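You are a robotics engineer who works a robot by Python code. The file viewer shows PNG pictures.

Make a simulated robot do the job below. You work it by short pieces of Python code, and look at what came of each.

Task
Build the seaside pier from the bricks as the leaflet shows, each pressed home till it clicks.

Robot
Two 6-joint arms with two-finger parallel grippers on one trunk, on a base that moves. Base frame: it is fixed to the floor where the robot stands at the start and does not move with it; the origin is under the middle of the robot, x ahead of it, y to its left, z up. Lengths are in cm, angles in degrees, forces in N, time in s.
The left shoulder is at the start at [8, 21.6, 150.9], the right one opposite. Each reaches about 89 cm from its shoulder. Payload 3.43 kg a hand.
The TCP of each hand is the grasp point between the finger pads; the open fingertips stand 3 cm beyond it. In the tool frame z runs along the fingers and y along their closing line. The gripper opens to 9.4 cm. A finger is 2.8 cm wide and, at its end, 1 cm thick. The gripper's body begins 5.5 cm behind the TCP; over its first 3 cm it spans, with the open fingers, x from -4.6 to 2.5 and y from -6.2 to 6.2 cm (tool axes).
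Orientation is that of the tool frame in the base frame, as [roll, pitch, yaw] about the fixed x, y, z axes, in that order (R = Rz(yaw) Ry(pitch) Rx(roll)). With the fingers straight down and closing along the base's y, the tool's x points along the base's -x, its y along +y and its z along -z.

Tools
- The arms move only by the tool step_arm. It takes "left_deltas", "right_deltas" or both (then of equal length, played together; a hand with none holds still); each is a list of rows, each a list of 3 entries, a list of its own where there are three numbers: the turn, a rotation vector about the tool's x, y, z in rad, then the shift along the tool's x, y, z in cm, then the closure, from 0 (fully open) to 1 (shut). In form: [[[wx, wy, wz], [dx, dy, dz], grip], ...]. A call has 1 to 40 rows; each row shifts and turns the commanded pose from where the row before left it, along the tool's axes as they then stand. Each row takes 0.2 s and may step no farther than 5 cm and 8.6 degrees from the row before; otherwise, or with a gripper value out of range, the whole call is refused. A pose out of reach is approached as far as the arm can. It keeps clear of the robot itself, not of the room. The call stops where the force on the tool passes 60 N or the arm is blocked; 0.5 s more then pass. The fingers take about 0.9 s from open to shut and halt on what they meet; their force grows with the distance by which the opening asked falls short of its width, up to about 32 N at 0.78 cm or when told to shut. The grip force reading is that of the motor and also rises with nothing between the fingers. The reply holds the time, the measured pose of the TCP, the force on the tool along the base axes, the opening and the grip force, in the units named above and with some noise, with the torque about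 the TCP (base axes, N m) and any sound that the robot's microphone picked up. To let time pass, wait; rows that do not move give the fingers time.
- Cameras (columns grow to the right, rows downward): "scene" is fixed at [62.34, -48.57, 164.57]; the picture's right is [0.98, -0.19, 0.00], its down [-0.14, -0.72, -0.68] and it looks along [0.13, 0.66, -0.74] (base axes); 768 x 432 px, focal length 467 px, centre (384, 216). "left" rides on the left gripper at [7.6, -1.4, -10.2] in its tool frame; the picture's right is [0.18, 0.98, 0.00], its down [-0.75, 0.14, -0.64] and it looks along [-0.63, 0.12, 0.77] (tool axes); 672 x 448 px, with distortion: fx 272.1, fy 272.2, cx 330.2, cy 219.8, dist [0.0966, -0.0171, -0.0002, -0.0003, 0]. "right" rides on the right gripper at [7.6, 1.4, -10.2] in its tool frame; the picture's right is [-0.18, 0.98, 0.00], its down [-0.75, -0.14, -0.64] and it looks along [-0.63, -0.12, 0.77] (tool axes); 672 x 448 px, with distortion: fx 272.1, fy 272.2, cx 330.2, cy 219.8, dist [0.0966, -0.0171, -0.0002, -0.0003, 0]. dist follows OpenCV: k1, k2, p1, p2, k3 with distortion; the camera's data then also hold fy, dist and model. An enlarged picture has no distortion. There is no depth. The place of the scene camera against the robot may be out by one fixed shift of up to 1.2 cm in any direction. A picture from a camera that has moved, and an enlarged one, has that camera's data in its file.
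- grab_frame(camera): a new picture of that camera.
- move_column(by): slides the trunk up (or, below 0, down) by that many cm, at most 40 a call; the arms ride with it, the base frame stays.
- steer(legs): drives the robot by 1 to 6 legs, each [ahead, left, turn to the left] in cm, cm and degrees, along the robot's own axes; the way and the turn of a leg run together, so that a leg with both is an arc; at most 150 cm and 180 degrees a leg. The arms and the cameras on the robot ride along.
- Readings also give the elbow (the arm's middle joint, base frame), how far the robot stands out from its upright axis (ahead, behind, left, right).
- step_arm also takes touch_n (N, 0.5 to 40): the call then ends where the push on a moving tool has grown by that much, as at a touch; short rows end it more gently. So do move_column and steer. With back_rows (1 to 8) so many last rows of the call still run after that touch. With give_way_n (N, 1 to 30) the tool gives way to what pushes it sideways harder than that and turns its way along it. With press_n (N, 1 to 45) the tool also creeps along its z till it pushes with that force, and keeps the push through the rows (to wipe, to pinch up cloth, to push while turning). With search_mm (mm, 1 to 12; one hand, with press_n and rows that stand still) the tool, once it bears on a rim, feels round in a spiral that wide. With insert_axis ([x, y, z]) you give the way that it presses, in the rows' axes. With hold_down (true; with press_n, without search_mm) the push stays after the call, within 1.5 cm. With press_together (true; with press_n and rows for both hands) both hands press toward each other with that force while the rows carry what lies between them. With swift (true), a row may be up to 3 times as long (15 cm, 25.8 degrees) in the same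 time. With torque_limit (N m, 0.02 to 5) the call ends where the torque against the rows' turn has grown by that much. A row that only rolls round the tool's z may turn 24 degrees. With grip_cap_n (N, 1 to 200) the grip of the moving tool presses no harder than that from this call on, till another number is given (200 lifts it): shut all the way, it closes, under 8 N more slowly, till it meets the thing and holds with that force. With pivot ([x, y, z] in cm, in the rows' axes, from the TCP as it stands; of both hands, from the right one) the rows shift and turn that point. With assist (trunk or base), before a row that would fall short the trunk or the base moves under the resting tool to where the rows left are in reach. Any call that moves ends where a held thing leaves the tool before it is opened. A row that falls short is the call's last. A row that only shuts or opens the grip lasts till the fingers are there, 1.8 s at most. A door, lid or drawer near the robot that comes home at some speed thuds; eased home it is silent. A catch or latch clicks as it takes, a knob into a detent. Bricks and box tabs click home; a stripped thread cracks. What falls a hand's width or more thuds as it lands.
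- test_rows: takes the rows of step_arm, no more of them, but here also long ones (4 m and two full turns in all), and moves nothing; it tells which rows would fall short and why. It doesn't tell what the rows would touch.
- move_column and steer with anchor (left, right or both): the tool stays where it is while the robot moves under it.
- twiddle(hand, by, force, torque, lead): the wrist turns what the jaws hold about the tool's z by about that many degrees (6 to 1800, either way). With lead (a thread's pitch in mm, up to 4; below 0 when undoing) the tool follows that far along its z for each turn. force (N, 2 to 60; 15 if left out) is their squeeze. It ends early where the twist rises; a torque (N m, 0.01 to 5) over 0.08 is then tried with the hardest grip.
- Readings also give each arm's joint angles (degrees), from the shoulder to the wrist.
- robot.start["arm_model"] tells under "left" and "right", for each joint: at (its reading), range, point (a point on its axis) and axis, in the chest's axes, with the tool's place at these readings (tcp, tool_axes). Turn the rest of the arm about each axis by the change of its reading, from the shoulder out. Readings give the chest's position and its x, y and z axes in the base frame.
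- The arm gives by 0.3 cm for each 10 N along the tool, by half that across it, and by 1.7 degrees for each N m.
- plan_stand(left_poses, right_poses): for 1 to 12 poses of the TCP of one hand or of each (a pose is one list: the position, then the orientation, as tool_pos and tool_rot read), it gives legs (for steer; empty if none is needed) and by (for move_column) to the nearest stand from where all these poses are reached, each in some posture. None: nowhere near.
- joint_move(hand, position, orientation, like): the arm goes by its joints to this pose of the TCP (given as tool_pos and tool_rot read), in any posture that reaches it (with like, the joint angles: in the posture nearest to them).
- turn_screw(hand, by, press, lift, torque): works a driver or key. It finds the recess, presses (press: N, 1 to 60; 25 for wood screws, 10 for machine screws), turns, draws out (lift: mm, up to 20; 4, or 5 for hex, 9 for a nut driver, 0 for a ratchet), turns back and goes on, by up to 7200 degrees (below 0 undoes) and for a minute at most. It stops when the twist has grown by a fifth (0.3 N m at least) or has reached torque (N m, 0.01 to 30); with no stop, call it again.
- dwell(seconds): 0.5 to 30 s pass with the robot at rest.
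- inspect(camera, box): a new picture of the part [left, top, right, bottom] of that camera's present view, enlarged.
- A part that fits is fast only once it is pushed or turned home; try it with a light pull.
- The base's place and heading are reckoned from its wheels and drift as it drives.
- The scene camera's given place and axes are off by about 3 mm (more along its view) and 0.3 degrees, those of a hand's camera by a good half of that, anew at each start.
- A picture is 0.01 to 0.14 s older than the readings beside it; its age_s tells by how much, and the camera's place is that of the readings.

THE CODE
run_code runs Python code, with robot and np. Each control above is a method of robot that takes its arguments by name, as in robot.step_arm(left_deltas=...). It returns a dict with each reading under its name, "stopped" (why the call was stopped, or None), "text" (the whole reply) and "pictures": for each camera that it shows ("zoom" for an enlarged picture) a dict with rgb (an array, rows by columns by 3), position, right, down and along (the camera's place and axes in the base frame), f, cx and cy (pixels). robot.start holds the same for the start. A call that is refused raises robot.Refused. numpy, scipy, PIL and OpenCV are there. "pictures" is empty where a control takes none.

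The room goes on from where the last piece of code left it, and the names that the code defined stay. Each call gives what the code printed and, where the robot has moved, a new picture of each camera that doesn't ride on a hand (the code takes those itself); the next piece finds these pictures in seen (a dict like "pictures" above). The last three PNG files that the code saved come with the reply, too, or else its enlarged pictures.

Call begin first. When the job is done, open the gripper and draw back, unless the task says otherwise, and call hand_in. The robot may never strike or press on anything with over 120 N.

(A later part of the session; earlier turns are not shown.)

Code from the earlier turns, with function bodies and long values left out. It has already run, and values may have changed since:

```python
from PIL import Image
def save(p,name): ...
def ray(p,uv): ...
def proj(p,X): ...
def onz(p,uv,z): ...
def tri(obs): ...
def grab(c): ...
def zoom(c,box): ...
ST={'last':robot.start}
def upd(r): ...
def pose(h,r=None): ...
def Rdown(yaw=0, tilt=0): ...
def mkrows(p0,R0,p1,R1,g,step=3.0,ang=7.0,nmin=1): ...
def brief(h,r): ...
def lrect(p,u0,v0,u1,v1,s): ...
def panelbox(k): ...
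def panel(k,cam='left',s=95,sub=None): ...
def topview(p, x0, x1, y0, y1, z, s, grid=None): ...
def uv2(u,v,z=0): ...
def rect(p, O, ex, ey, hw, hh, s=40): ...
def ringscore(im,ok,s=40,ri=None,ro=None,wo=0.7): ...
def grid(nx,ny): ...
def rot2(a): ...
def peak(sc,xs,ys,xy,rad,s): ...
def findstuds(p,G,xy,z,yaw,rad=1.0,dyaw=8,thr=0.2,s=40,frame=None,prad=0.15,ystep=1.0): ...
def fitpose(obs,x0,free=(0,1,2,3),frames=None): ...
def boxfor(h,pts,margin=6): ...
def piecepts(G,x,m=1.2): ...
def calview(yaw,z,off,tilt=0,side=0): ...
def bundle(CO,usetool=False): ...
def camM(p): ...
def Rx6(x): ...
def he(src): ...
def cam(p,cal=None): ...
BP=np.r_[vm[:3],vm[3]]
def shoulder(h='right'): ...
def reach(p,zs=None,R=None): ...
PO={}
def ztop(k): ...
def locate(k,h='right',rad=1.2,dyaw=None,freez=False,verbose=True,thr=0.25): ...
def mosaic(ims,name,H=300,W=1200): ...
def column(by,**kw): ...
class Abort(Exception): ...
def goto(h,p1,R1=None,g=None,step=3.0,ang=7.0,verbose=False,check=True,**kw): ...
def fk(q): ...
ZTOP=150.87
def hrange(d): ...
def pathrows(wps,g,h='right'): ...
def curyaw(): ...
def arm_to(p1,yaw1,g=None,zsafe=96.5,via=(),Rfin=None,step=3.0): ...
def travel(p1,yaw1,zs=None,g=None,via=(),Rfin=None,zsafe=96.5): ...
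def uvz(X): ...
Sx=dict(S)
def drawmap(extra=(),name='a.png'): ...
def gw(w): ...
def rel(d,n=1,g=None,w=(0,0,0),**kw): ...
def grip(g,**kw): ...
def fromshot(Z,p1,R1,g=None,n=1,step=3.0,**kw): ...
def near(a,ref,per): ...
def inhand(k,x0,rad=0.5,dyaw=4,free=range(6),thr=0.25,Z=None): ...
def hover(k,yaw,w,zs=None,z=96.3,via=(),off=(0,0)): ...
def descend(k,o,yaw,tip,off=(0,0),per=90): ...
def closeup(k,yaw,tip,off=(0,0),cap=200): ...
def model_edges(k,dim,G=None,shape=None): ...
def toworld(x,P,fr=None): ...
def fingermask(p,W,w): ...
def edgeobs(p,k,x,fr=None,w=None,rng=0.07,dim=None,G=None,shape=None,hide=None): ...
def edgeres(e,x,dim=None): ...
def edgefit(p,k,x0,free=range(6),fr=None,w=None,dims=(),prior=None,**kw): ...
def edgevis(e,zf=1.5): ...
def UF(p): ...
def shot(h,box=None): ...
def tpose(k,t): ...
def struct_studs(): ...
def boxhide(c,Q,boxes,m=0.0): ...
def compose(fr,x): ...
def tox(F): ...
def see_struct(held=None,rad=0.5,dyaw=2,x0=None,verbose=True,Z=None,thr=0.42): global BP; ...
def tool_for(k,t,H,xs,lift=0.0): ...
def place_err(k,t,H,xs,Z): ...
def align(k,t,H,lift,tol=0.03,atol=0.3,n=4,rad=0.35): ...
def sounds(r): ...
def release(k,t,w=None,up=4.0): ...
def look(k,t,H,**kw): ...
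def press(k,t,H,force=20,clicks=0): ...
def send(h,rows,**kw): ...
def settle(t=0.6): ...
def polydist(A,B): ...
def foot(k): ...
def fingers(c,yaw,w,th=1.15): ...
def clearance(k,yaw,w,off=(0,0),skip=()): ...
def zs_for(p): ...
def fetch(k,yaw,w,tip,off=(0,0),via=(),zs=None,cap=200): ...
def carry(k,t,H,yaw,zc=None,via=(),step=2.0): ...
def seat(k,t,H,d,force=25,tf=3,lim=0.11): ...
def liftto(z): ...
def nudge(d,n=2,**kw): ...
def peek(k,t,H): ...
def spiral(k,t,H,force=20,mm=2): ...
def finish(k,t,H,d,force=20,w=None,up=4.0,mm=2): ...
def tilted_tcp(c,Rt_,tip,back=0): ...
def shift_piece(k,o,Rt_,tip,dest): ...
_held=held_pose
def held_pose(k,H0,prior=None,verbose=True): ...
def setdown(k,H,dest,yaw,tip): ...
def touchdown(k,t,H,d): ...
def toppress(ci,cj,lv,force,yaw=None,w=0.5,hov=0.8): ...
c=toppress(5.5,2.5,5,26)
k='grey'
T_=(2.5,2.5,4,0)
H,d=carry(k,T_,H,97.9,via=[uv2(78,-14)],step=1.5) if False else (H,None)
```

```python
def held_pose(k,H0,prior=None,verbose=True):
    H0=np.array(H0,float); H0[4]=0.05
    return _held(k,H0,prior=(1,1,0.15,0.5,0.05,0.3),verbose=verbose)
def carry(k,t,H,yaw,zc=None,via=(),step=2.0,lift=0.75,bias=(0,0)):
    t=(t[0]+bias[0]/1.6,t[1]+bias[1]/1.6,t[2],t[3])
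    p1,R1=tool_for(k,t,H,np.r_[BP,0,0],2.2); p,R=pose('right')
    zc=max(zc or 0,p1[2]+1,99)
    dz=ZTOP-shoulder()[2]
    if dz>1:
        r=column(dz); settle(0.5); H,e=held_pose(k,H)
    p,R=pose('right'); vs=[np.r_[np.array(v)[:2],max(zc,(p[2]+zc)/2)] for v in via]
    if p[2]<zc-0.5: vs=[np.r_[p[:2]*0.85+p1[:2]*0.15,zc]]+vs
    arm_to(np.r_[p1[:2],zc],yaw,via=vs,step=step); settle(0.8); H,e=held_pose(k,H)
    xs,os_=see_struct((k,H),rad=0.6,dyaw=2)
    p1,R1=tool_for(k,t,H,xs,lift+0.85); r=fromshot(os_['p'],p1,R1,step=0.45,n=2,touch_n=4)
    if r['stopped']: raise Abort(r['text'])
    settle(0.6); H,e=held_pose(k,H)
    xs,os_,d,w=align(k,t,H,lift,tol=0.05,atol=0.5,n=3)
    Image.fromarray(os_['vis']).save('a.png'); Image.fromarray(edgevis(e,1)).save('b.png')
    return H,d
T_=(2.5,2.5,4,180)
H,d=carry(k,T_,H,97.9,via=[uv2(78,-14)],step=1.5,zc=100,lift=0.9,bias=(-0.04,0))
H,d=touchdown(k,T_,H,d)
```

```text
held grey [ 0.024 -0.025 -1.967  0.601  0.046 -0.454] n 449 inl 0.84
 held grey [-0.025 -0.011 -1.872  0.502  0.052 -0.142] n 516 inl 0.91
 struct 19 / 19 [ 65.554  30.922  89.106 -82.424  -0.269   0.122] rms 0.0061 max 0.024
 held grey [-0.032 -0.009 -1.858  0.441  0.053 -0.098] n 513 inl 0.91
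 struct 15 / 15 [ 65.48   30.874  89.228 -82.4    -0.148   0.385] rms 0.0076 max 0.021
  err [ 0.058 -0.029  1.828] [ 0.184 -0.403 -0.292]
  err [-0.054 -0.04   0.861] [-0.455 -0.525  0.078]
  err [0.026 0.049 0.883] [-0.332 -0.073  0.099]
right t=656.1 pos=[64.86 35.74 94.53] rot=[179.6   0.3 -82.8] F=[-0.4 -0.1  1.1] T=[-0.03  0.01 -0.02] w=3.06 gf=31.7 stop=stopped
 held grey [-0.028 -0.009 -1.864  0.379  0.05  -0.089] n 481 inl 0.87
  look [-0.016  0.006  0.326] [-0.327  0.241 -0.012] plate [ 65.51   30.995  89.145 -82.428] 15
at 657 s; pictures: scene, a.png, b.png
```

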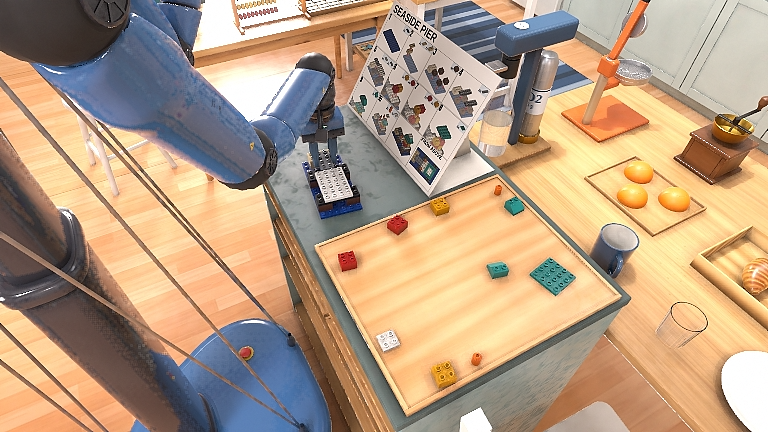

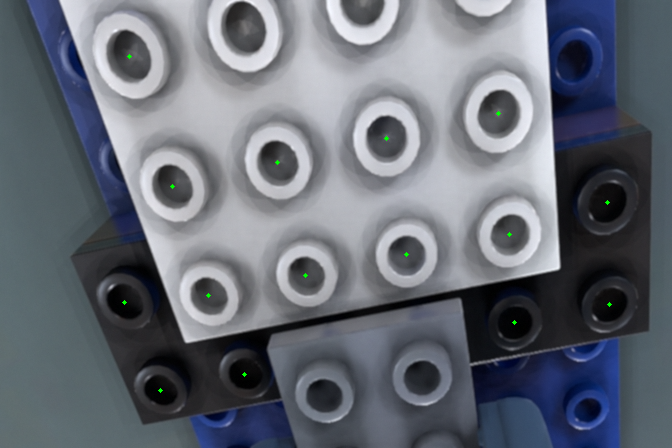

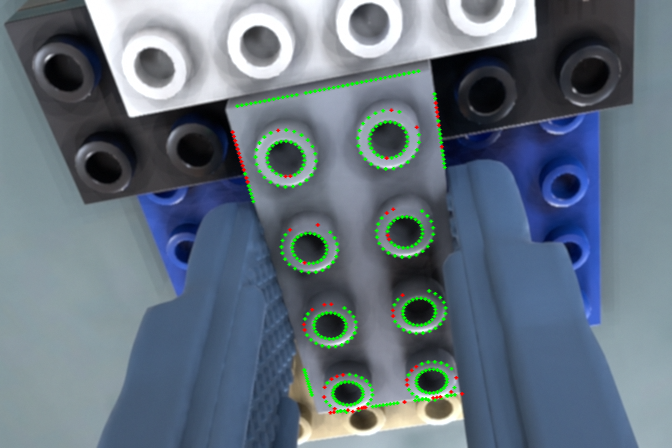

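```python
H,d,w,c=press(k,T_,H,22)
if c:
    release(k,T_); settle(0.6); xs,os_=see_struct(); Image.fromarray(os_['vis']).save('a.png')
```

```text
>> 661.8 heard: click
right t=661.8 pos=[64.84 35.88 94.35] rot=[179.9   0.2 -82.7] F=[0.7 1.1 2.1] T=[-0.04  0.03  0.04] w=3.06 gf=31.9 stop=stopped in row 23 (right hand) ['heard: click']
  F [-0.01, 0.54, 2.72]
 held grey [-0.088  0.002 -1.775  0.348  0.053  0.13 ] n 505 inl 0.81
  look [ 0.047 -0.008  0.091] [-0.148 -0.013  0.021] plate [ 65.577  31.059  89.134 -82.421] 15
  clicks 1
right t=665.1 pos=[64.97 35.73 98.21] rot=[-180.     0.5  -82.7] F=[-0.9 -0.4 -0.2] T=[-0.02 -0.01 -0.03] w=4.39 gf=0.0 stop=None []
 struct 28 / 28 [ 65.518  31.012  89.153 -82.404  -0.226   0.274] rms 0.0068 max 0.033
at 666 s; pictures: scene, b.png, a.png
```

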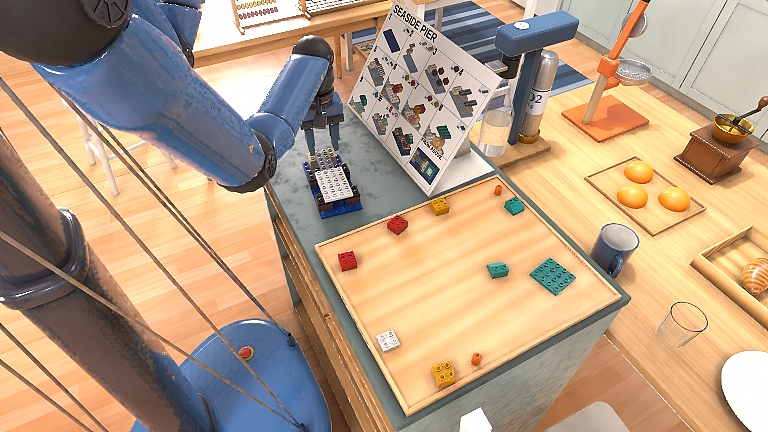

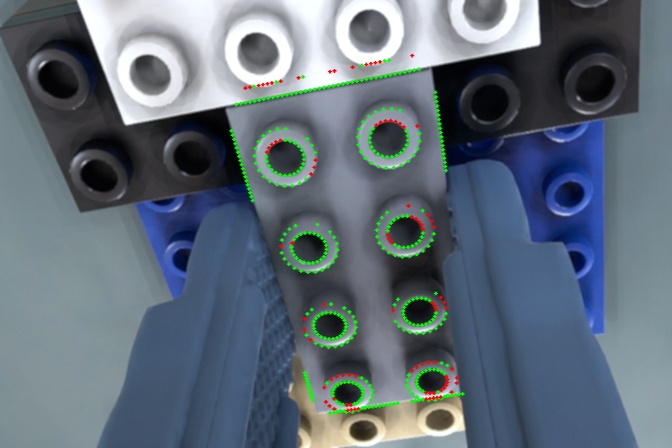

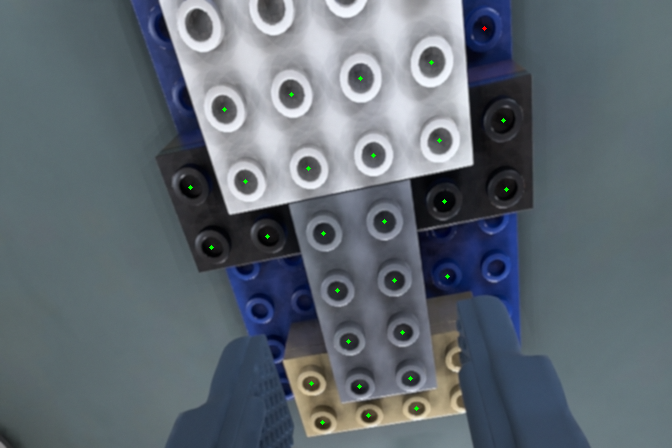

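```python
liftto(101)
k='yelB'; T_=(8.5,3.5,5,90)
print(clearance(k,97.9,4.5),clearance(k,7.9,4.5))
H=fetch(k,97.9,4.5,0.75,via=[uv2(72,-10,101)],zs=ZTOP)
H,d=carry(k,T_,H,7.6,via=[uv2(72,-16)],zc=100)
H=finish(k,T_,H,d)
```

```text
[(0.7, 'rim'), (1.55, 'rim')] [(-0.98, 'rim'), (4.02, 'orB')]
yelB 4 / 4 [ 77.952 -19.148  91.32   97.81 ] 0.0037 sc 0.74
yelB 4 / 4 [ 78.024 -19.305  91.32   97.777] 0.0058 sc 0.71
right t=676.1 pos=[ 78.11 -19.1   92.77] rot=[-180.     0.4  -82.4] F=[-0.2  0.   0.2] T=[-0.04 -0.02 -0.01] w=4.46 gf=0.1 stop=None
right t=677.6 pos=[ 78.06 -19.07  92.81] rot=[-179.9    0.4  -82.3] F=[0.2 0.5 0.2] T=[ 0.02 -0.04  0.02] w=3.03 gf=31.9 stop=None
 held yelB [ 0.049 -0.028 -1.55  -0.079  0.05   0.316] n 284 inl 0.69
 held yelB [ 0.062 -0.03  -1.565 -0.155  0.05   0.461] n 292 inl 0.68
 held yelB [ 0.012 -0.024 -1.721  0.075  0.051  0.201] n 233 inl 0.75
 struct 46 / 46 [ 65.502  31.036  89.115 -82.478   0.082   0.095] rms 0.0073 max 0.034
 held yelB [ 0.005 -0.022 -1.715  0.074  0.049  0.125] n 238 inl 0.8
 struct 41 / 41 [ 65.52   31.078  89.163 -82.484   0.069   0.171] rms 0.0078 max 0.031
  err [0.08  0.022 1.588] [ 0.155  0.015 -0.211]
  err [ 0.006 -0.005  0.819] [-0.068 -0.46  -0.215]
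right t=693.0 pos=[67.74 26.47 96.51] rot=[-179.6    0.  -172.7] F=[ 0.  -0.6  0.7] T=[ 0.03 -0.01  0.  ] w=3.03 gf=32.4 stop=stop
 held yelB [ 0.003 -0.021 -1.714  0.058  0.049  0.058] n 240 inl 0.8
  look [ 0.022 -0.046  0.374] [-0.38  -0.24  -0.241] plate [ 65.463  31.044  89.135 -82.424] 42
   >> 697.5 heard: click
right t=697.5 pos=[68.08 26.52 95.75] rot=[-179.9    0.  -172.2] F=[-0.1 -0.8  2. ] T=[-0.01 -0.03  0.03] w=3.03 gf=32.2 stop=stop
['the right tool went since the first touch: [0.31, 0.16, -0.43]', 'heard: click', 'stopped in row 3 (right hand): it sank and bears again, or is held from two sides; the commanded pose is now the measured one']
  F [0.09, -0.01, 1.02]
 held yelB [-0.004 -0.021 -1.707  0.116  0.049 -0.02 ] n 238 inl 0.84
  look [ 0.019  0.077 -0.054] [ 0.045 -0.144  0.215] plate [ 65.73   31.188  89.207 -82.447] 41
right t=700.8 pos=[67.94 26.51 99.94] rot=[-179.9    0.  -172.3] F=[-0.3 -0.1  0.2] T=[ 0.    0.04 -0.02] w=4.33 gf=0.0 stop=None []
 struct 48 / 48 [ 65.688  31.129  89.15  -82.429  -0.053   0.002] rms 0.0083 max 0.027
at 701 s; pictures: scene, b.png, a.png
```

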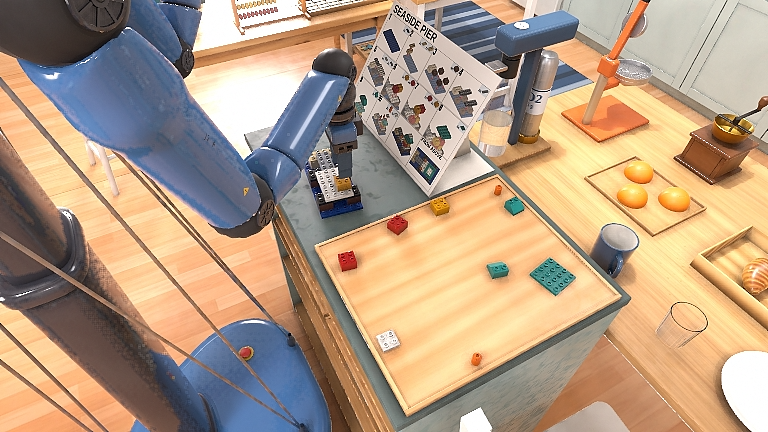

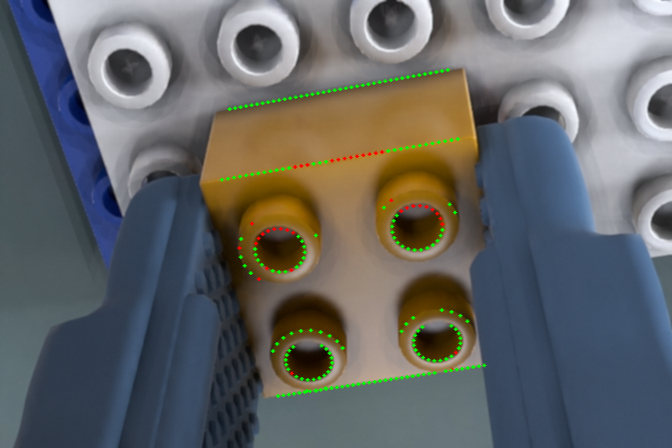

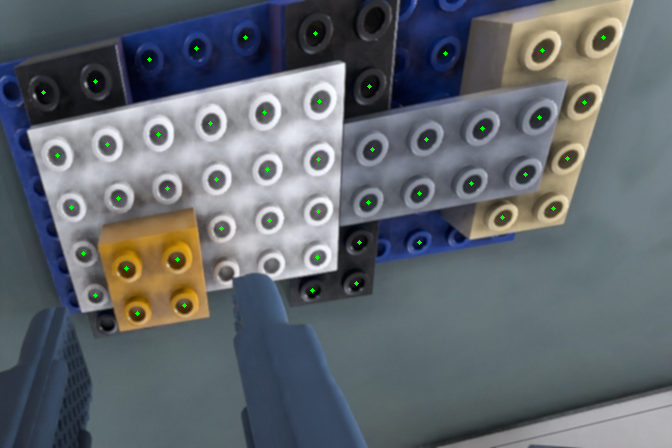

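```python
liftto(102.5)
k='redA'; T_=(8.5,1.5,5,90)
H=fetch(k,5.4,4.6,0.75,via=[uv2(68,-6,102)],zs=ZTOP)
H,d=carry(k,T_,H,7.6,zc=101,bias=(0,-0.2))
xs,os_,d,w=align(k,(T_[0],T_[1]+0.02/1.6,T_[2],T_[3]),H,0.68,tol=0.05,atol=0.5,n=2)
H=finish(k,T_,H,d)
```

```text
redA 4 / 4 [65.933  7.154 91.32   5.323] 0.0062 sc 0.63
redA 4 / 4 [65.81   7.073 91.32   5.203] 0.0108 sc 0.55
right t=709.3 pos=[65.84  7.13 92.57] rot=[ 179.9    0.2 -174.5] F=[ 0.   0.4 -0.5] T=[-0.03  0.01  0.02] w=4.63 gf=0.1 stop=None
right t=710.8 pos=[65.87  7.15 92.6 ] rot=[ 179.9    0.1 -174.5] F=[-0.1 -0.2 -0.9] T=[0.02 0.   0.01] w=3.03 gf=32.1 stop=None
 held redA [ 0.119 -0.021 -1.351  0.096  0.053  0.174] n 236 inl 0.79
 held redA [ 0.143 -0.027 -1.39  -0.024  0.051  0.205] n 240 inl 0.78
 held redA [ 0.148 -0.027 -1.389 -0.035  0.049  0.216] n 207 inl 0.71
 struct 38 / 38 [ 65.698  31.148  89.184 -82.383   0.064  -0.025] rms 0.0067 max 0.025
 held redA [ 0.129 -0.021 -1.353 -0.114  0.05   0.167] n 216 inl 0.71
 struct 35 / 35 [ 65.675  31.185  89.254 -82.398   0.06   -0.028] rms 0.0084 max 0.033
  err [-0.044  0.051  1.733] [-0.14   0.203 -0.312]
  err [0.024 0.024 0.749] [ 0.164 -0.245  0.054]
 struct 36 / 36 [ 65.583  31.125  89.154 -82.439   0.042  -0.054] rms 0.0094 max 0.031
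  err [ 0.024 -0.197  0.762] [ 0.145 -0.295  0.053]
  err [0.028 0.003 0.663] [ 0.139 -0.276  0.054]
right t=725.6 pos=[64.65 26.07 95.79] rot=[-179.5    0.2 -172.1] F=[0.4 0.1 1.3] T=[0.02 0.01 0.  ] w=3.03 gf=32.1 stop=stopped in
 held redA [ 0.114 -0.02  -1.338 -0.022  0.049 -0.045] n 219 inl 0.76
  look [0.01  0.1   0.241] [ 0.349 -0.286  0.195] plate [ 65.621  31.032  89.11  -82.502] 38
   >> 738.1 heard: click
right t=738.1 pos=[65.   26.24 95.49] rot=[ 179.9    0.1 -172.8] F=[-1.  -0.2  1.6] T=[-0.01  0.04  0.02] w=3.03 gf=32.0 stop=stop
['the right tool went since the first touch: [0.37, 0.19, -0.31]', 'heard: click', 'stopped in row 3 (right hand): it sank and bears again, or is held from two sides; the commanded pose is now the measured one']
  F [0.03, -0.19, 1.01]
 held redA [ 0.115 -0.021 -1.347 -0.018  0.049 -0.227] n 235 inl 0.74
  look [ 0.011  0.107 -0.104] [0.279 0.104 0.135] plate [ 65.953  31.307  89.138 -83.015] 38
right t=741.5 pos=[64.96 26.23 99.48] rot=[ 179.8    0.1 -172.8] F=[ 0.7 -1.2  0.9] T=[ 0.    0.01 -0.01] w=4.34 gf=0.0 stop=None []
 struct 46 / 46 [ 66.009  31.197  89.142 -83.084  -0.084  -0.05 ] rms 0.009 max 0.026
at 742 s; pictures: scene, b.png, a.png
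```

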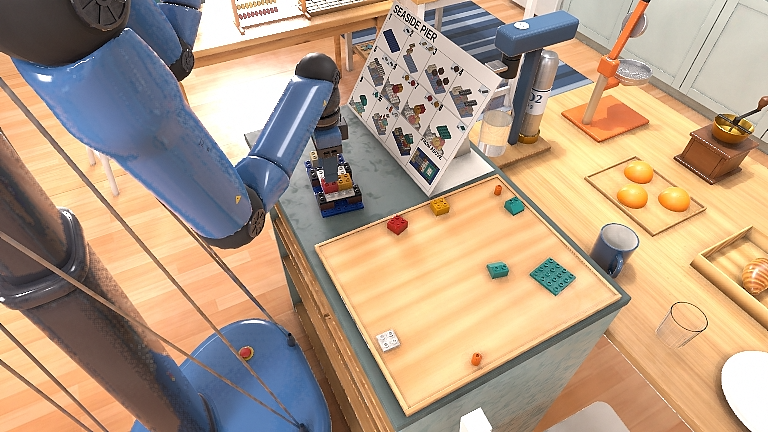

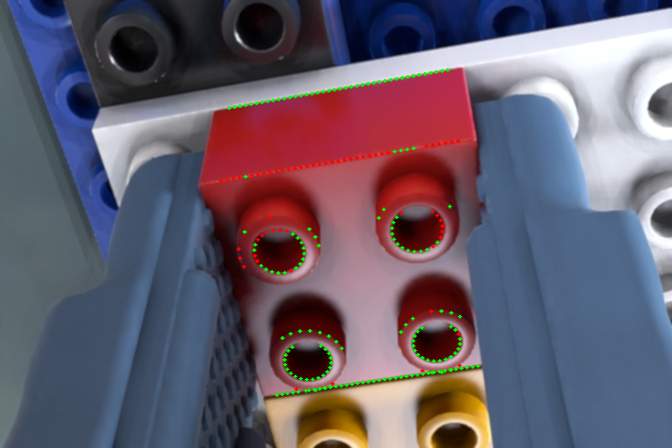

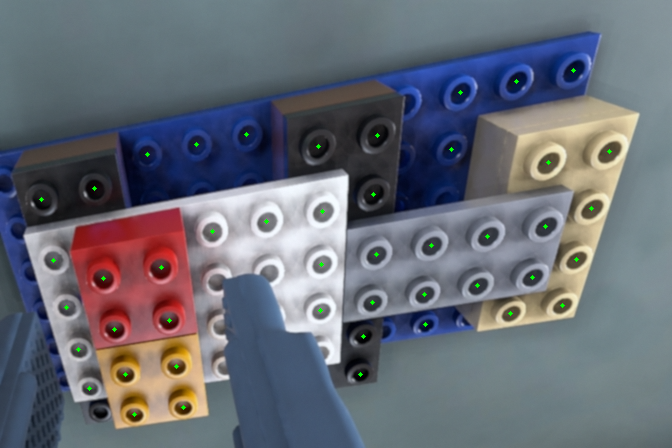

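```python
def finish(k,t,H,d,force=20,w=None,up=4.0,mm=2):
    H,d=touchdown(k,t,H,d); ST['H']=H
    if np.abs(d[:2]).max()>0.22 or d[2]>0.55: raise Abort('off at the touch')
    c=0
    if d[2]<0.31: H,d,w_,c=press(k,t,H,force)
    if not c: H,d,w_,c=spiral(k,t,H,force,mm)
    ST['H']=H
    if not c or abs(d[2])>0.15: raise Abort('no click')
    release(k,t,w,up); settle(0.6); xs,os_=see_struct(); Image.fromarray(os_['vis']).save('a.png')
    return H
liftto(102.5)
k='redB'; T_=(8.5,3.5,8,90)
H=fetch(k,126.4,4.6,0.72,via=[uv2(74,-6,102)],zs=ZTOP)
H,d=carry(k,T_,H,7.0,zc=102,bias=(0.01,0.08),via=[uv2(75,-8)])
H=finish(k,T_,H,d)
```

```text
redB 4 / 4 [ 77.786  14.55   91.32  126.37 ] 0.0081 sc 0.78
redB 4 / 4 [ 77.773  14.41   91.32  126.324] 0.0076 sc 0.75
right t=752.2 pos=[77.77 14.35 92.61] rot=[179.9  -0.5 -53.8] F=[-0.1 -0.8 -0.4] T=[-0.01  0.    0.  ] w=4.62 gf=0.0 stop=None
right t=753.7 pos=[77.79 14.36 92.65] rot=[180.   -0.5 -53.5] F=[-0.3 -0.5  1.7] T=[ 0.02 -0.02 -0.05] w=3.04 gf=32.0 stop=None
 held redB [ 0.08  -0.022 -1.368 -0.152  0.05  -0.514] n 282 inl 0.85
 held redB [ 0.109 -0.029 -1.414 -0.178  0.049 -0.593] n 293 inl 0.83
 held redB [ 0.137 -0.027 -1.433 -0.079  0.048 -0.456] n 212 inl 0.72
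 struct 47 / 47 [ 65.966  31.342  89.207 -83.098  -0.178   0.04 ] rms 0.0078 max 0.024
 held redB [ 0.074 -0.019 -1.36   0.121  0.048 -0.669] n 228 inl 0.75
 struct 44 / 44 [ 65.987  31.373  89.223 -83.143  -0.082   0.07 ] rms 0.0099 max 0.033
  err [0.036 0.008 1.658] [ 0.28  -0.085  0.286]
  err [0.065 0.043 0.746] [ 0.272 -0.083 -0.207]
  err [-0.088  0.008  0.792] [-0.206  0.044 -0.213]
  err [-0.041 -0.107  0.769] [-0.203  0.005  0.289]
right t=771.2 pos=[68.12 26.7  97.85] rot=[-179.9   -1.1 -172.8] F=[ 0.4 -0.6  1. ] T=[ 0.   -0.01  0.01] w=3.04 gf=31.9 stop=stop
 held redB [ 0.084 -0.021 -1.381  0.102  0.05  -0.883] n 233 inl 0.74
  look [0.008 0.088 0.24 ] [ 0.003 -0.026  0.328] plate [ 65.896  31.27   89.21  -83.152] 42
   >> 776.7 heard: click
right t=776.7 pos=[68.2  26.79 97.63] rot=[ 179.9   -0.6 -172.9] F=[ 0.6 -0.3  2.1] T=[-0.02 -0.04  0.  ] w=3.04 gf=31.9 stop=stopped in row 22 (right ['heard: click']
  F [0.66, -0.22, 2.04]
 held redB [ 0.086 -0.021 -1.385  0.133  0.049 -0.97 ] n 235 inl 0.76
  look [ 0.01   0.099 -0.091] [0.336 0.089 0.345] plate [ 65.909  31.355  89.188 -83.204] 42
  clicks 1
right t=780.1 pos=[ 68.12  26.63 101.52] rot=[-179.9   -0.8 -173. ] F=[ 0.1  0.9 -0.2] T=[0.01 0.01 0.  ] w=4.35 gf=0.0 stop=None []
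 struct 47 / 47 [ 65.929  31.283  89.137 -83.293  -0.212   0.102] rms 0.0092 max 0.032
at 781 s; pictures: scene, b.png, a.png
```

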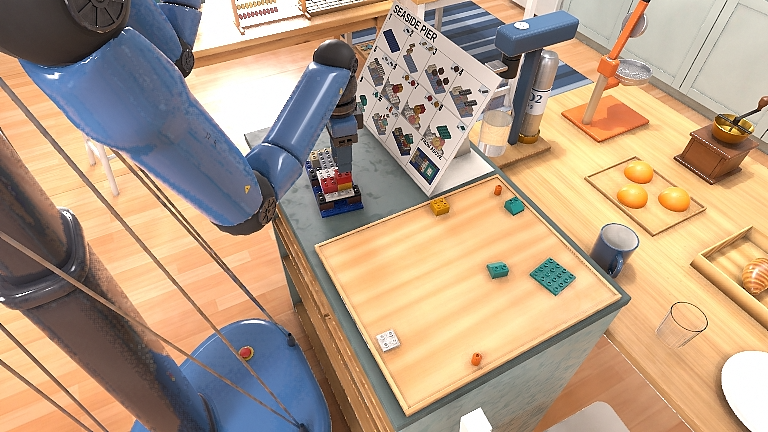

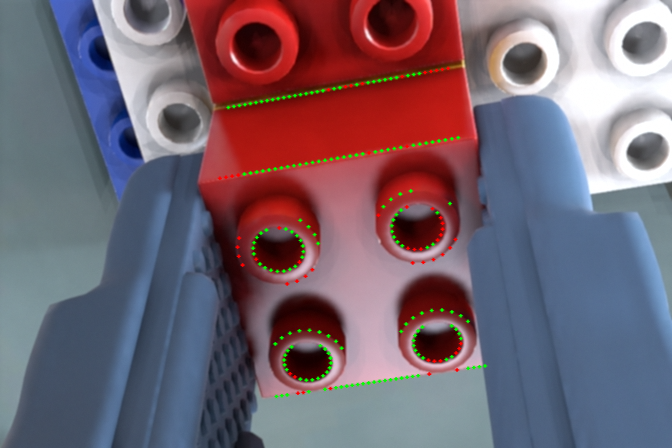

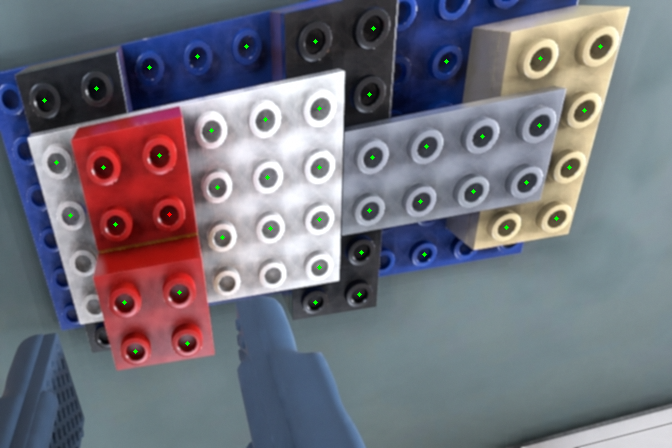

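```python
liftto(103.5)
k='yelA'; T_=(8.5,1.5,8,90)
travel(uv2(80,-13,103),101.7,g=gw(4.6),via=[uv2(74,-6,103.5)])
H=fetch(k,101.7,4.6,0.72,zs=149)
H,d=carry(k,T_,H,6.8,zc=103,bias=(0.01,-0.14),via=[uv2(78,-10)])
xs,os_,d,w=align(k,(T_[0],T_[1]+0.05/1.6,T_[2],T_[3]),H,0.68,tol=0.05,atol=0.5,n=2)
H=finish(k,T_,H,d)
```

```text
yelA 4 / 4 [ 88.08   17.894  91.32  101.733] 0.0044 sc 0.75
yelA 4 / 4 [ 88.043  17.88   91.32  101.628] 0.0094 sc 0.72
right t=792.3 pos=[88.07 17.87 92.58] rot=[-179.9   -0.2  -78. ] F=[ 0.  -0.2  0.2] T=[-0.01 -0.04 -0.03] w=4.62 gf=0.1 stop=None
right t=793.7 pos=[88.03 17.9  92.6 ] rot=[-179.9   -0.2  -78. ] F=[ 0.2 -0.6 -0.4] T=[-0.04  0.01  0.  ] w=3.06 gf=32.2 stop=None
 held yelA [ 0.007 -0.025 -1.305 -0.121  0.05  -0.24 ] n 269 inl 0.68
 held yelA [ 0.011 -0.025 -1.307 -0.228  0.051 -0.398] n 275 inl 0.7
 held yelA [ 0.021 -0.027 -1.322 -0.267  0.051 -0.361] n 282 inl 0.71
 held yelA [-0.026 -0.019 -1.247 -0.079  0.049 -0.488] n 232 inl 0.79
 struct 42 / 42 [ 65.923  31.283  89.171 -83.199  -0.087   0.082] rms 0.0071 max 0.028
 held yelA [-0.045 -0.016 -1.214 -0.057  0.05  -0.563] n 244 inl 0.83
 struct 39 / 39 [ 65.944  31.188  89.241 -83.18   -0.096  -0.005] rms 0.0079 max 0.024
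  err [-0.078  0.032  1.597] [0.23  0.241 0.151]
  err [0.009 0.032 0.855] [ 0.068 -0.308  0.137]
 struct 37 / 37 [ 65.872  31.289  89.28  -83.196  -0.075   0.026] rms 0.0083 max 0.027
  err [ 0.02  -0.158  0.856] [ 0.039 -0.292  0.134]
  err [ 0.008 -0.032  0.56 ] [ 0.141  0.139 -0.362]
  err [-0.016 -0.014  0.701] [-0.351  0.292  0.15 ]
right t=812.7 pos=[64.94 26.26 97.82] rot=[ 179.9   -1.  -172.9] F=[0.  0.2 1.9] T=[ 0.   -0.01 -0.01] w=3.06 gf=31.8 stop=stopped
 held yelA [-0.045 -0.015 -1.216 -0.043  0.05  -0.582] n 239 inl 0.85
  look [0.01  0.061 0.279] [-0.299  0.325  0.327] plate [ 65.888  31.258  89.217 -83.315] 39
   >> 818.0 heard: click
right t=818.0 pos=[64.97 26.39 97.48] rot=[-179.8   -0.5 -172.9] F=[ 1.1 -0.7  0.6] T=[-0.07  0.02  0.02] w=3.06 gf=31.9 stop=stopped in row 22 (right ['heard: click']
  F [-0.07, -0.18, 1.13]
 held yelA [-0.038 -0.017 -1.227 -0.014  0.05  -0.632] n 241 inl 0.89
  look [ 0.014  0.07  -0.045] [-0.028  0.061  0.229] plate [ 65.899  31.298  89.232 -83.276] 37
  clicks 1
right t=821.3 pos=[ 64.9   26.25 101.41] rot=[ 180.    -0.7 -173. ] F=[-1.1  0.   0.9] T=[ 0.01 -0.02  0.  ] w=4.36 gf=0.1 stop=None []
 struct 40 / 41 [ 65.839  31.328  89.198 -83.355  -0.187   0.069] rms 0.0079 max 0.029
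at 822 s; pictures: scene, b.png, a.png
```

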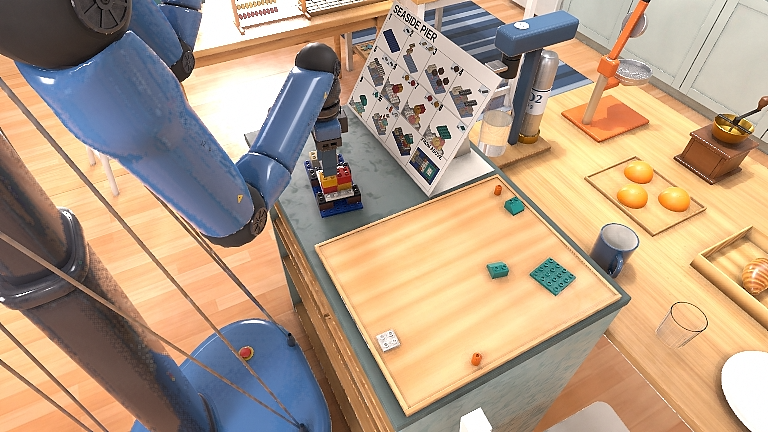

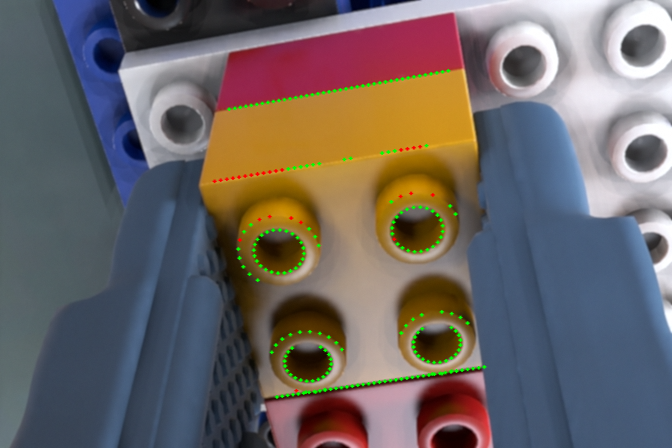

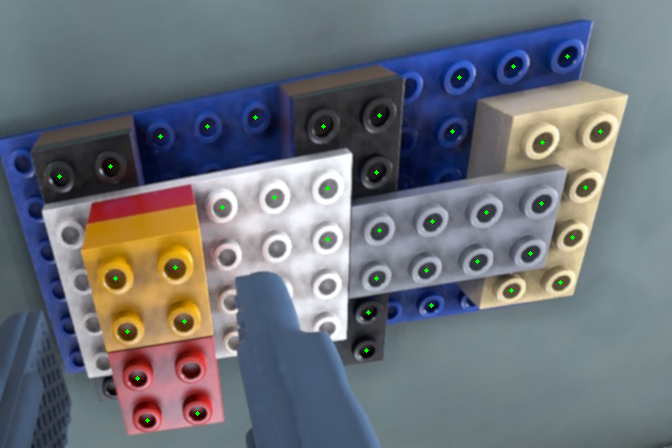

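```python
liftto(103.5)
k='teal'; T_=(8.5,2.5,11,90)
print(clearance(k,27.7,8.0))
travel(uv2(80,-16,102),20,g=gw(8.0),via=[uv2(74,-6,103.5)])
H=fetch(k,27.7,8.0,0.12)
H,d=carry(k,T_,H,6.7,zc=103,bias=(0.01,0.03),via=[uv2(80,-14)],step=1.5)
H,d=touchdown(k,T_,H,d)
```

```text
[(4.13, 'rim'), (4.99, 'slB')]
teal 16 / 16 [104.787  -3.95   90.04   27.753] 0.0141 sc 0.55
teal 16 / 16 [104.733  -3.97   90.04   27.746] 0.012 sc 0.53
right t=835.0 pos=[104.83  -4.11  92.17] rot=[ 179.7   -0.3 -152. ] F=[-0.7 -0.2  0.2] T=[-0.02  0.    0.01] w=8.04 gf=0.1 stop=None
right t=836.8 pos=[104.97  -4.02  91.95] rot=[ 179.8   -0.3 -152. ] F=[-0.8 -0.2  0.1] T=[-0.03  0.    0.  ] w=6.27 gf=32.0 stop=None
 held teal [ 0.031 -0.014 -1.95   0.148  0.033 -0.598] n 899 inl 0.72
 held teal [ 0.042 -0.015 -1.969  0.171  0.031 -0.621] n 897 inl 0.76
 held teal [ 0.054 -0.019 -1.983  0.181  0.03  -0.816] n 895 inl 0.67
 held teal [ 0.033 -0.012 -1.947  0.183  0.033 -0.672] n 891 inl 0.72
 struct 35 / 35 [ 65.877  31.338  89.161 -83.406  -0.1     0.101] rms 0.0072 max 0.029
 held teal [ 0.028 -0.01  -1.941  0.175  0.035 -0.654] n 885 inl 0.73
 struct 31 / 31 [ 65.891  31.34   89.174 -83.371  -0.025   0.061] rms 0.0073 max 0.028
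  err [-0.004 -0.006  1.61 ] [ 0.103 -0.095  0.076]
  err [ 0.055 -0.003  0.76 ] [ 0.059 -0.111 -0.408]
  err [-0.091 -0.054  0.734] [ 0.059 -0.144  0.097]
  err [0.018 0.042 0.774] [-0.424  0.006  0.086]
right t=859.8 pos=[66.51 26.57 99.07] rot=[-180.    -1.3 -173.3] F=[-0.4  0.1  0.5] T=[ 0.01 -0.03 -0.01] w=6.27 gf=32.4 stop=stop
 held teal [ 0.027 -0.009 -1.94   0.173  0.037 -0.669] n 882 inl 0.78
  look [-0.005  0.056  0.32 ] [-0.385  0.004  0.122] plate [ 65.829  31.348  89.158 -83.334] 30
at 860 s; pictures: scene, a.png, b.png
```

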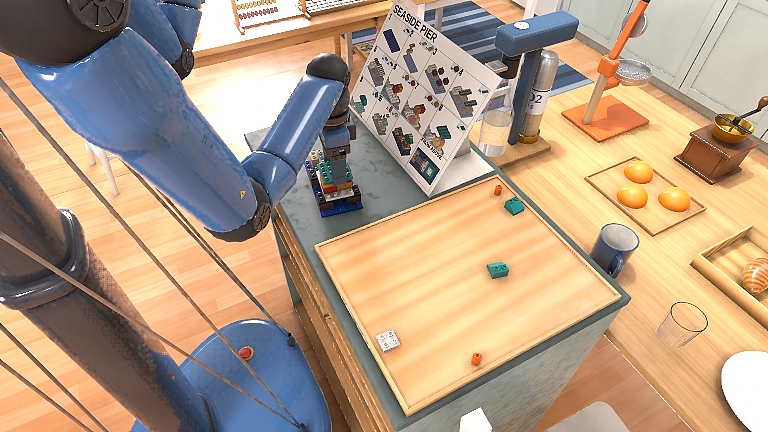

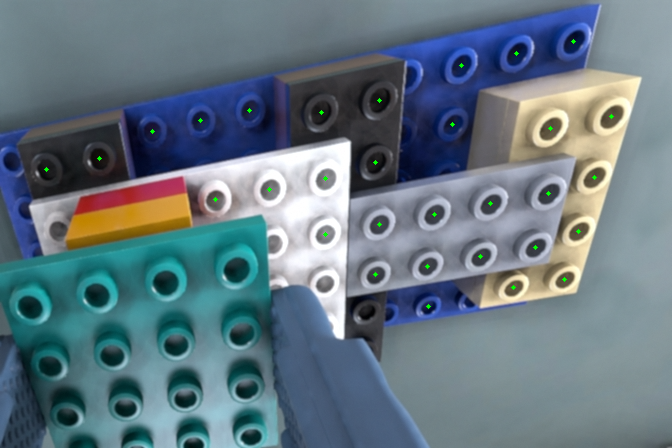

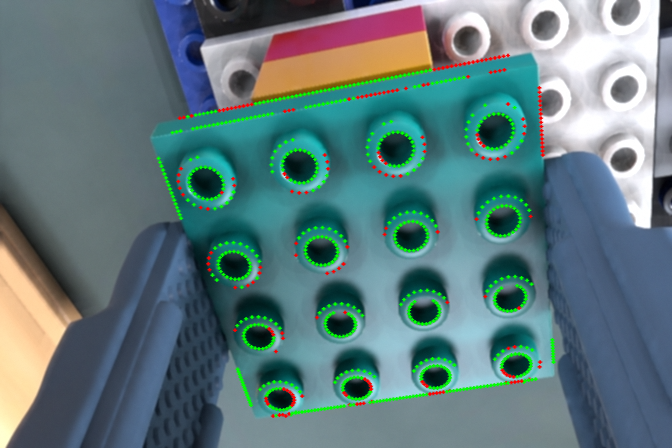

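```python
H,d,w,c=press(k,T_,H,32)
if c:
    release(k,T_,up=3); settle(0.6); xs,os_=see_struct(); Image.fromarray(os_['vis']).save('a.png')
```

```text
>> 867.1 heard: click
right t=867.1 pos=[66.62 26.6  98.7 ] rot=[ 179.9   -0.7 -173.1] F=[0.9 1.5 2.3] T=[ 0.08 -0.06 -0.02] w=6.27 gf=32.3 stop=stopped in row 31 (right ha ['heard: click']
  F [0.6, 0.54, 2.79]
 held teal [ 0.032 -0.01  -1.947  0.164  0.034 -0.692] n 890 inl 0.72
  look [-0.004  0.054 -0.036] [0.115 0.149 0.168] plate [ 65.915  31.45   89.182 -83.289] 31
  clicks 1
right t=870.6 pos=[ 66.47  26.42 101.72] rot=[ 179.7   -1.2 -173.3] F=[ 0.3 -0.4 -0.4] T=[-0.03  0.03 -0.01] w=7.58 gf=0.2 stop=None []
 struct 46 / 46 [ 65.887  31.284  89.199 -83.305  -0.158   0.11 ] rms 0.0069 max 0.025
at 871 s; pictures: scene, b.png, a.png
```

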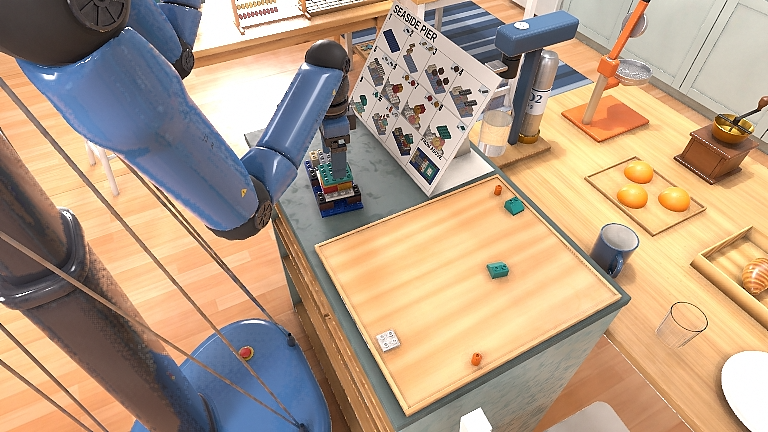

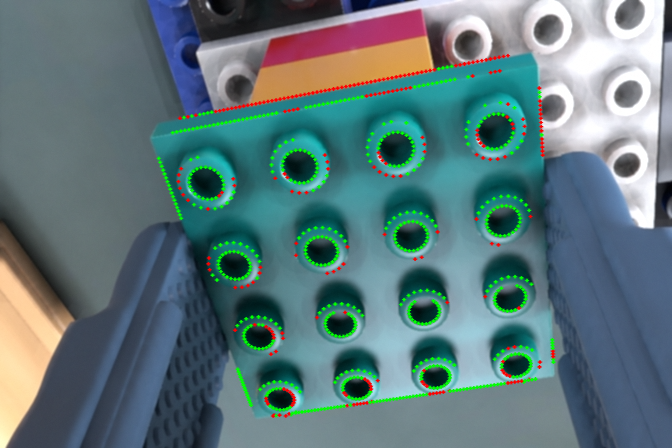

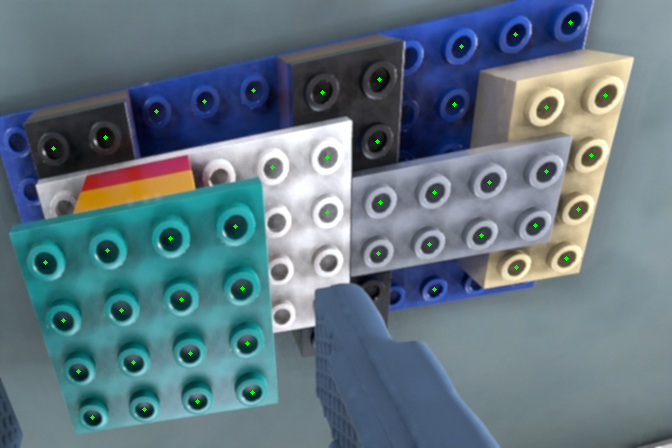

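```python
liftto(104)
k='slB'; T_=(9.5,2.5,12,0)
travel(uv2(78,-16,103),60,g=gw(4.7),via=[uv2(74,-6,104)])
H=fetch(k,91.9,4.7,0.68)
H,d=carry(k,T_,H,-83.3,zc=103.5,bias=(0.05,0.0),via=[uv2(78,-14)],step=1.5)
H,d=touchdown(k,T_,H,d)
```

```text
slB 2 / 2 [94.602 -0.535 91.32  91.866] 0.0035 sc 0.76
slB 2 / 2 [94.606 -0.47  91.32  91.801] 0.0012 sc 0.74
right t=881.7 pos=[94.55 -0.56 92.58] rot=[-179.8    0.   -88.3] F=[-0.1 -0.5 -0.7] T=[ 0.   -0.01 -0.03] w=4.68 gf=0.1 stop=None
right t=883.1 pos=[94.61 -0.55 92.55] rot=[-179.8   -0.1  -88.3] F=[-0.5 -0.1  0.7] T=[-0.04  0.   -0.03] w=3.06 gf=32.6 stop=None
 held slB [-0.017 -0.014 -1.195 -0.211  0.051 -0.32 ] n 206 inl 0.68
 held slB [ 0.029 -0.023 -1.289 -0.238  0.05  -0.393] n 201 inl 0.77
 held slB [-0.035 -0.007 -1.435  0.042  0.05  -0.763] n 204 inl 0.65
 struct 14 / 14 [ 65.914  31.45   89.172 -83.196  -0.317   0.012] rms 0.0091 max 0.04
 held slB [-0.035 -0.009 -1.446 -0.026  0.051 -0.93 ] n 202 inl 0.71
 struct 14 / 14 [ 66.022  31.324  89.191 -83.156  -0.338  -0.066] rms 0.0091 max 0.039
  err [ 0.012 -0.027  1.606] [-0.148 -0.124 -0.214]
  err [-0.059  0.033  0.82 ] [-0.144 -0.11  -0.214]
  err [0.005 0.029 0.75 ] [-0.007  0.332  0.274]
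right t=900.2 pos=[ 66.66  24.89 100.59] rot=[-179.9   -0.9   97.2] F=[-0.7 -0.5  0.5] T=[-0.01  0.02 -0.03] w=3.06 gf=32.0 stop=s
 held slB [-0.045 -0.008 -1.435 -0.021  0.051 -0.991] n 199 inl 0.73
  look [ 0.065 -0.006  0.332] [0.021 0.247 0.192] plate [ 65.936  31.307  89.164 -83.086] 14
at 901 s; pictures: scene, a.png, b.png
```

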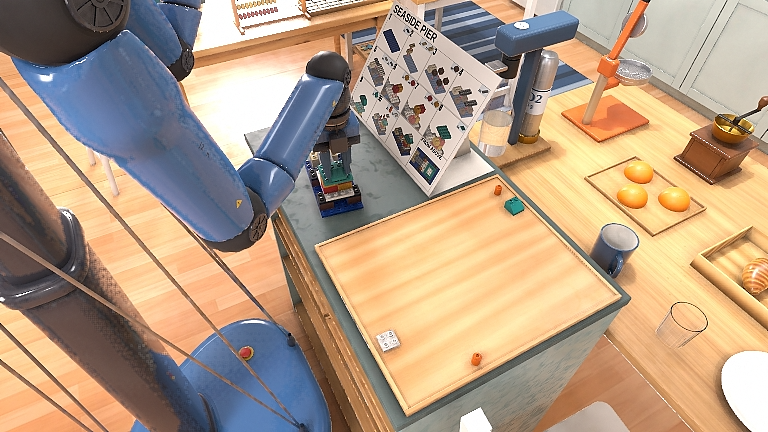

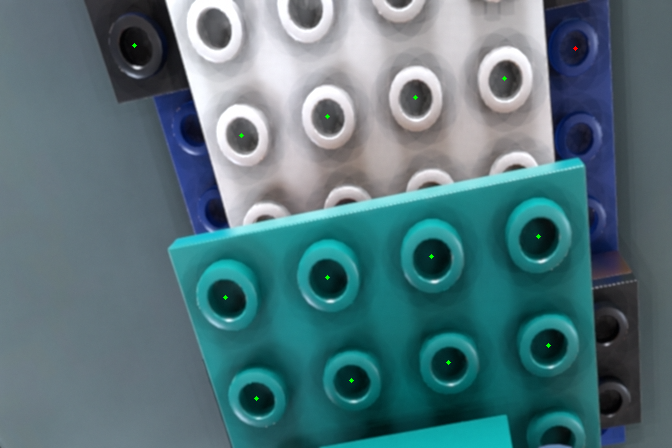

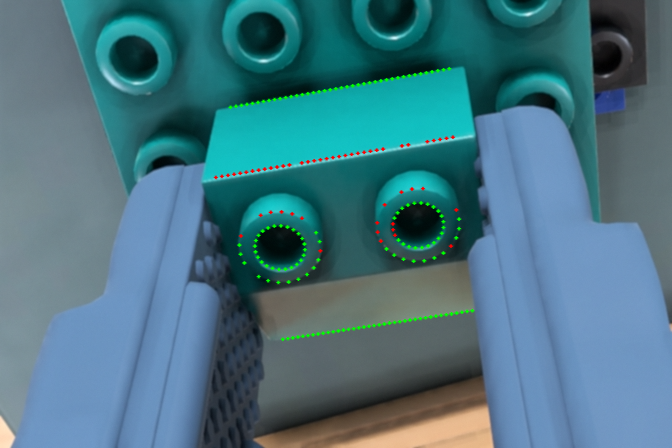

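```python
H,d,w,c=spiral(k,T_,H,20,2)
if c:
    release(k,T_,up=3); settle(0.6); xs,os_=see_struct(); Image.fromarray(os_['vis']).save('a.png')
for z in (105,110,115,120): print(z,uvz(onz(Sx,[(510,40),(492,120),(540,100)],z)))
```

```text
>> 910.9 heard: click
right t=910.9 pos=[ 66.81  24.96 100.33] rot=[-179.9   -0.6   98.2] F=[-0.1 -0.5  2.5] T=[0.   0.03 0.01] w=3.06 gf=31.8 stop=stop
['the right tool went since the first touch: [0.13, 0.15, -0.33]', 'heard: click', 'stopped in row 3 (right hand): it sank and bears again, or is held from two sides; the commanded pose is now the measured one']
  F [0.15, 0.03, 0.89]
 held slB [-0.017 -0.013 -1.476 -0.061  0.051 -1.072] n 186 inl 0.67
  look [ 0.093 -0.008 -0.069] [-0.184 -0.275 -0.112] plate [ 65.88   31.48   89.211 -81.89 ] 16
right t=914.2 pos=[ 66.75  24.93 103.2 ] rot=[-179.9   -0.6   98.2] F=[ 0.3 -0.7  0.1] T=[ 0.   -0.03 -0.01] w=4.32 gf=0.1 stop=None []
 struct 19 / 19 [ 65.933  31.38   89.245 -81.946  -0.168  -0.095] rms 0.0124 max 0.029
105 [[130.039  20.436 105.   ]
 [104.009  -5.613 105.   ]
 [118.065  -4.783 105.   ]]
110 [[122.83   13.114 110.   ]
 [ 98.986 -10.748 110.   ]
 [111.862  -9.988 110.   ]]
115 [[115.622   5.792 115.   ]
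 [ 93.963 -15.884 115.   ]
 [105.659 -15.193 115.   ]]
120 [[108.414  -1.529 120.   ]
 [ 88.939 -21.019 120.   ]
 [ 99.456 -20.398 120.   ]]
at 915 s; pictures: scene, b.png, a.png
```

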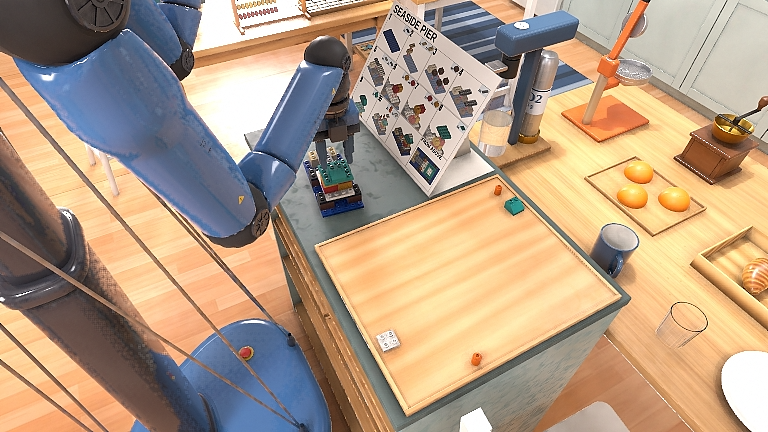

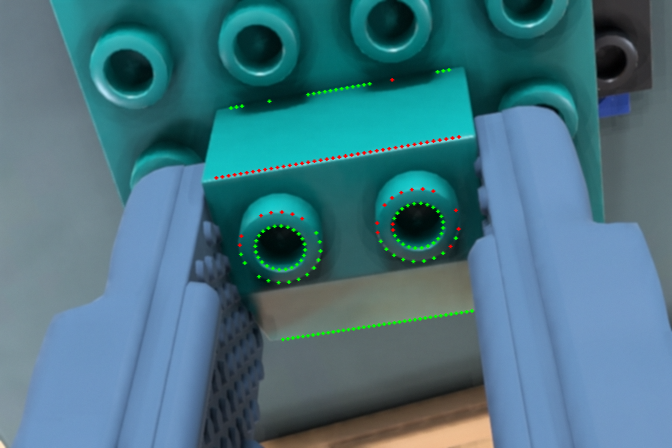

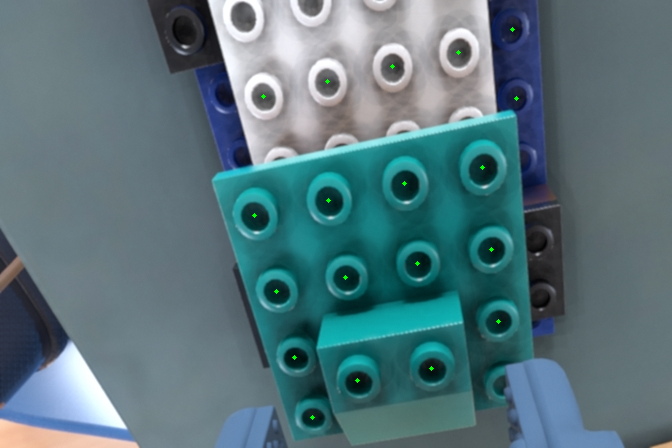

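```python
liftto(105)
k='slA'; T_=(7.5,2.5,12,180)
arm_to(uv2(76,-10,104),-20,g=gw(4.5))
travel(uv2(86,-20,104),110.3)
print(zs_for(PO[k]),clearance(k,110.3,4.5))
H=fetch(k,110.3,4.5,0.72)
save(shot('right'),'a.png')
```

```text
129.5596899851868 [(-0.7, 'rim'), (3.26, 'orA')]
slA 2 / 2 [104.451  14.869  91.32  -69.622] 0.0047 sc 0.69
slA 2 / 2 [104.52   14.852  91.32  -69.592] 0.0003 sc 0.64
right t=932.5 pos=[104.45  14.87  92.66] rot=[179.7   0.  -69.8] F=[-0.3  0.  -0.1] T=[-0.02  0.02  0.  ] w=4.54 gf=0.1 stop=None
right t=933.9 pos=[104.45  14.84  92.61] rot=[179.7   0.  -69.8] F=[-0.1 -0.1  0.1] T=[ 0.   -0.02 -0.03] w=3.04 gf=32.2 stop=None
 held slA [   0.115   -0.031   -1.423 -179.891    0.05     0.331] n 204 inl 0.81
 held slA [   0.112   -0.027   -1.412 -179.902    0.05     0.459] n 207 inl 0.75
at 936 s; pictures: scene, b.png, a.png
```

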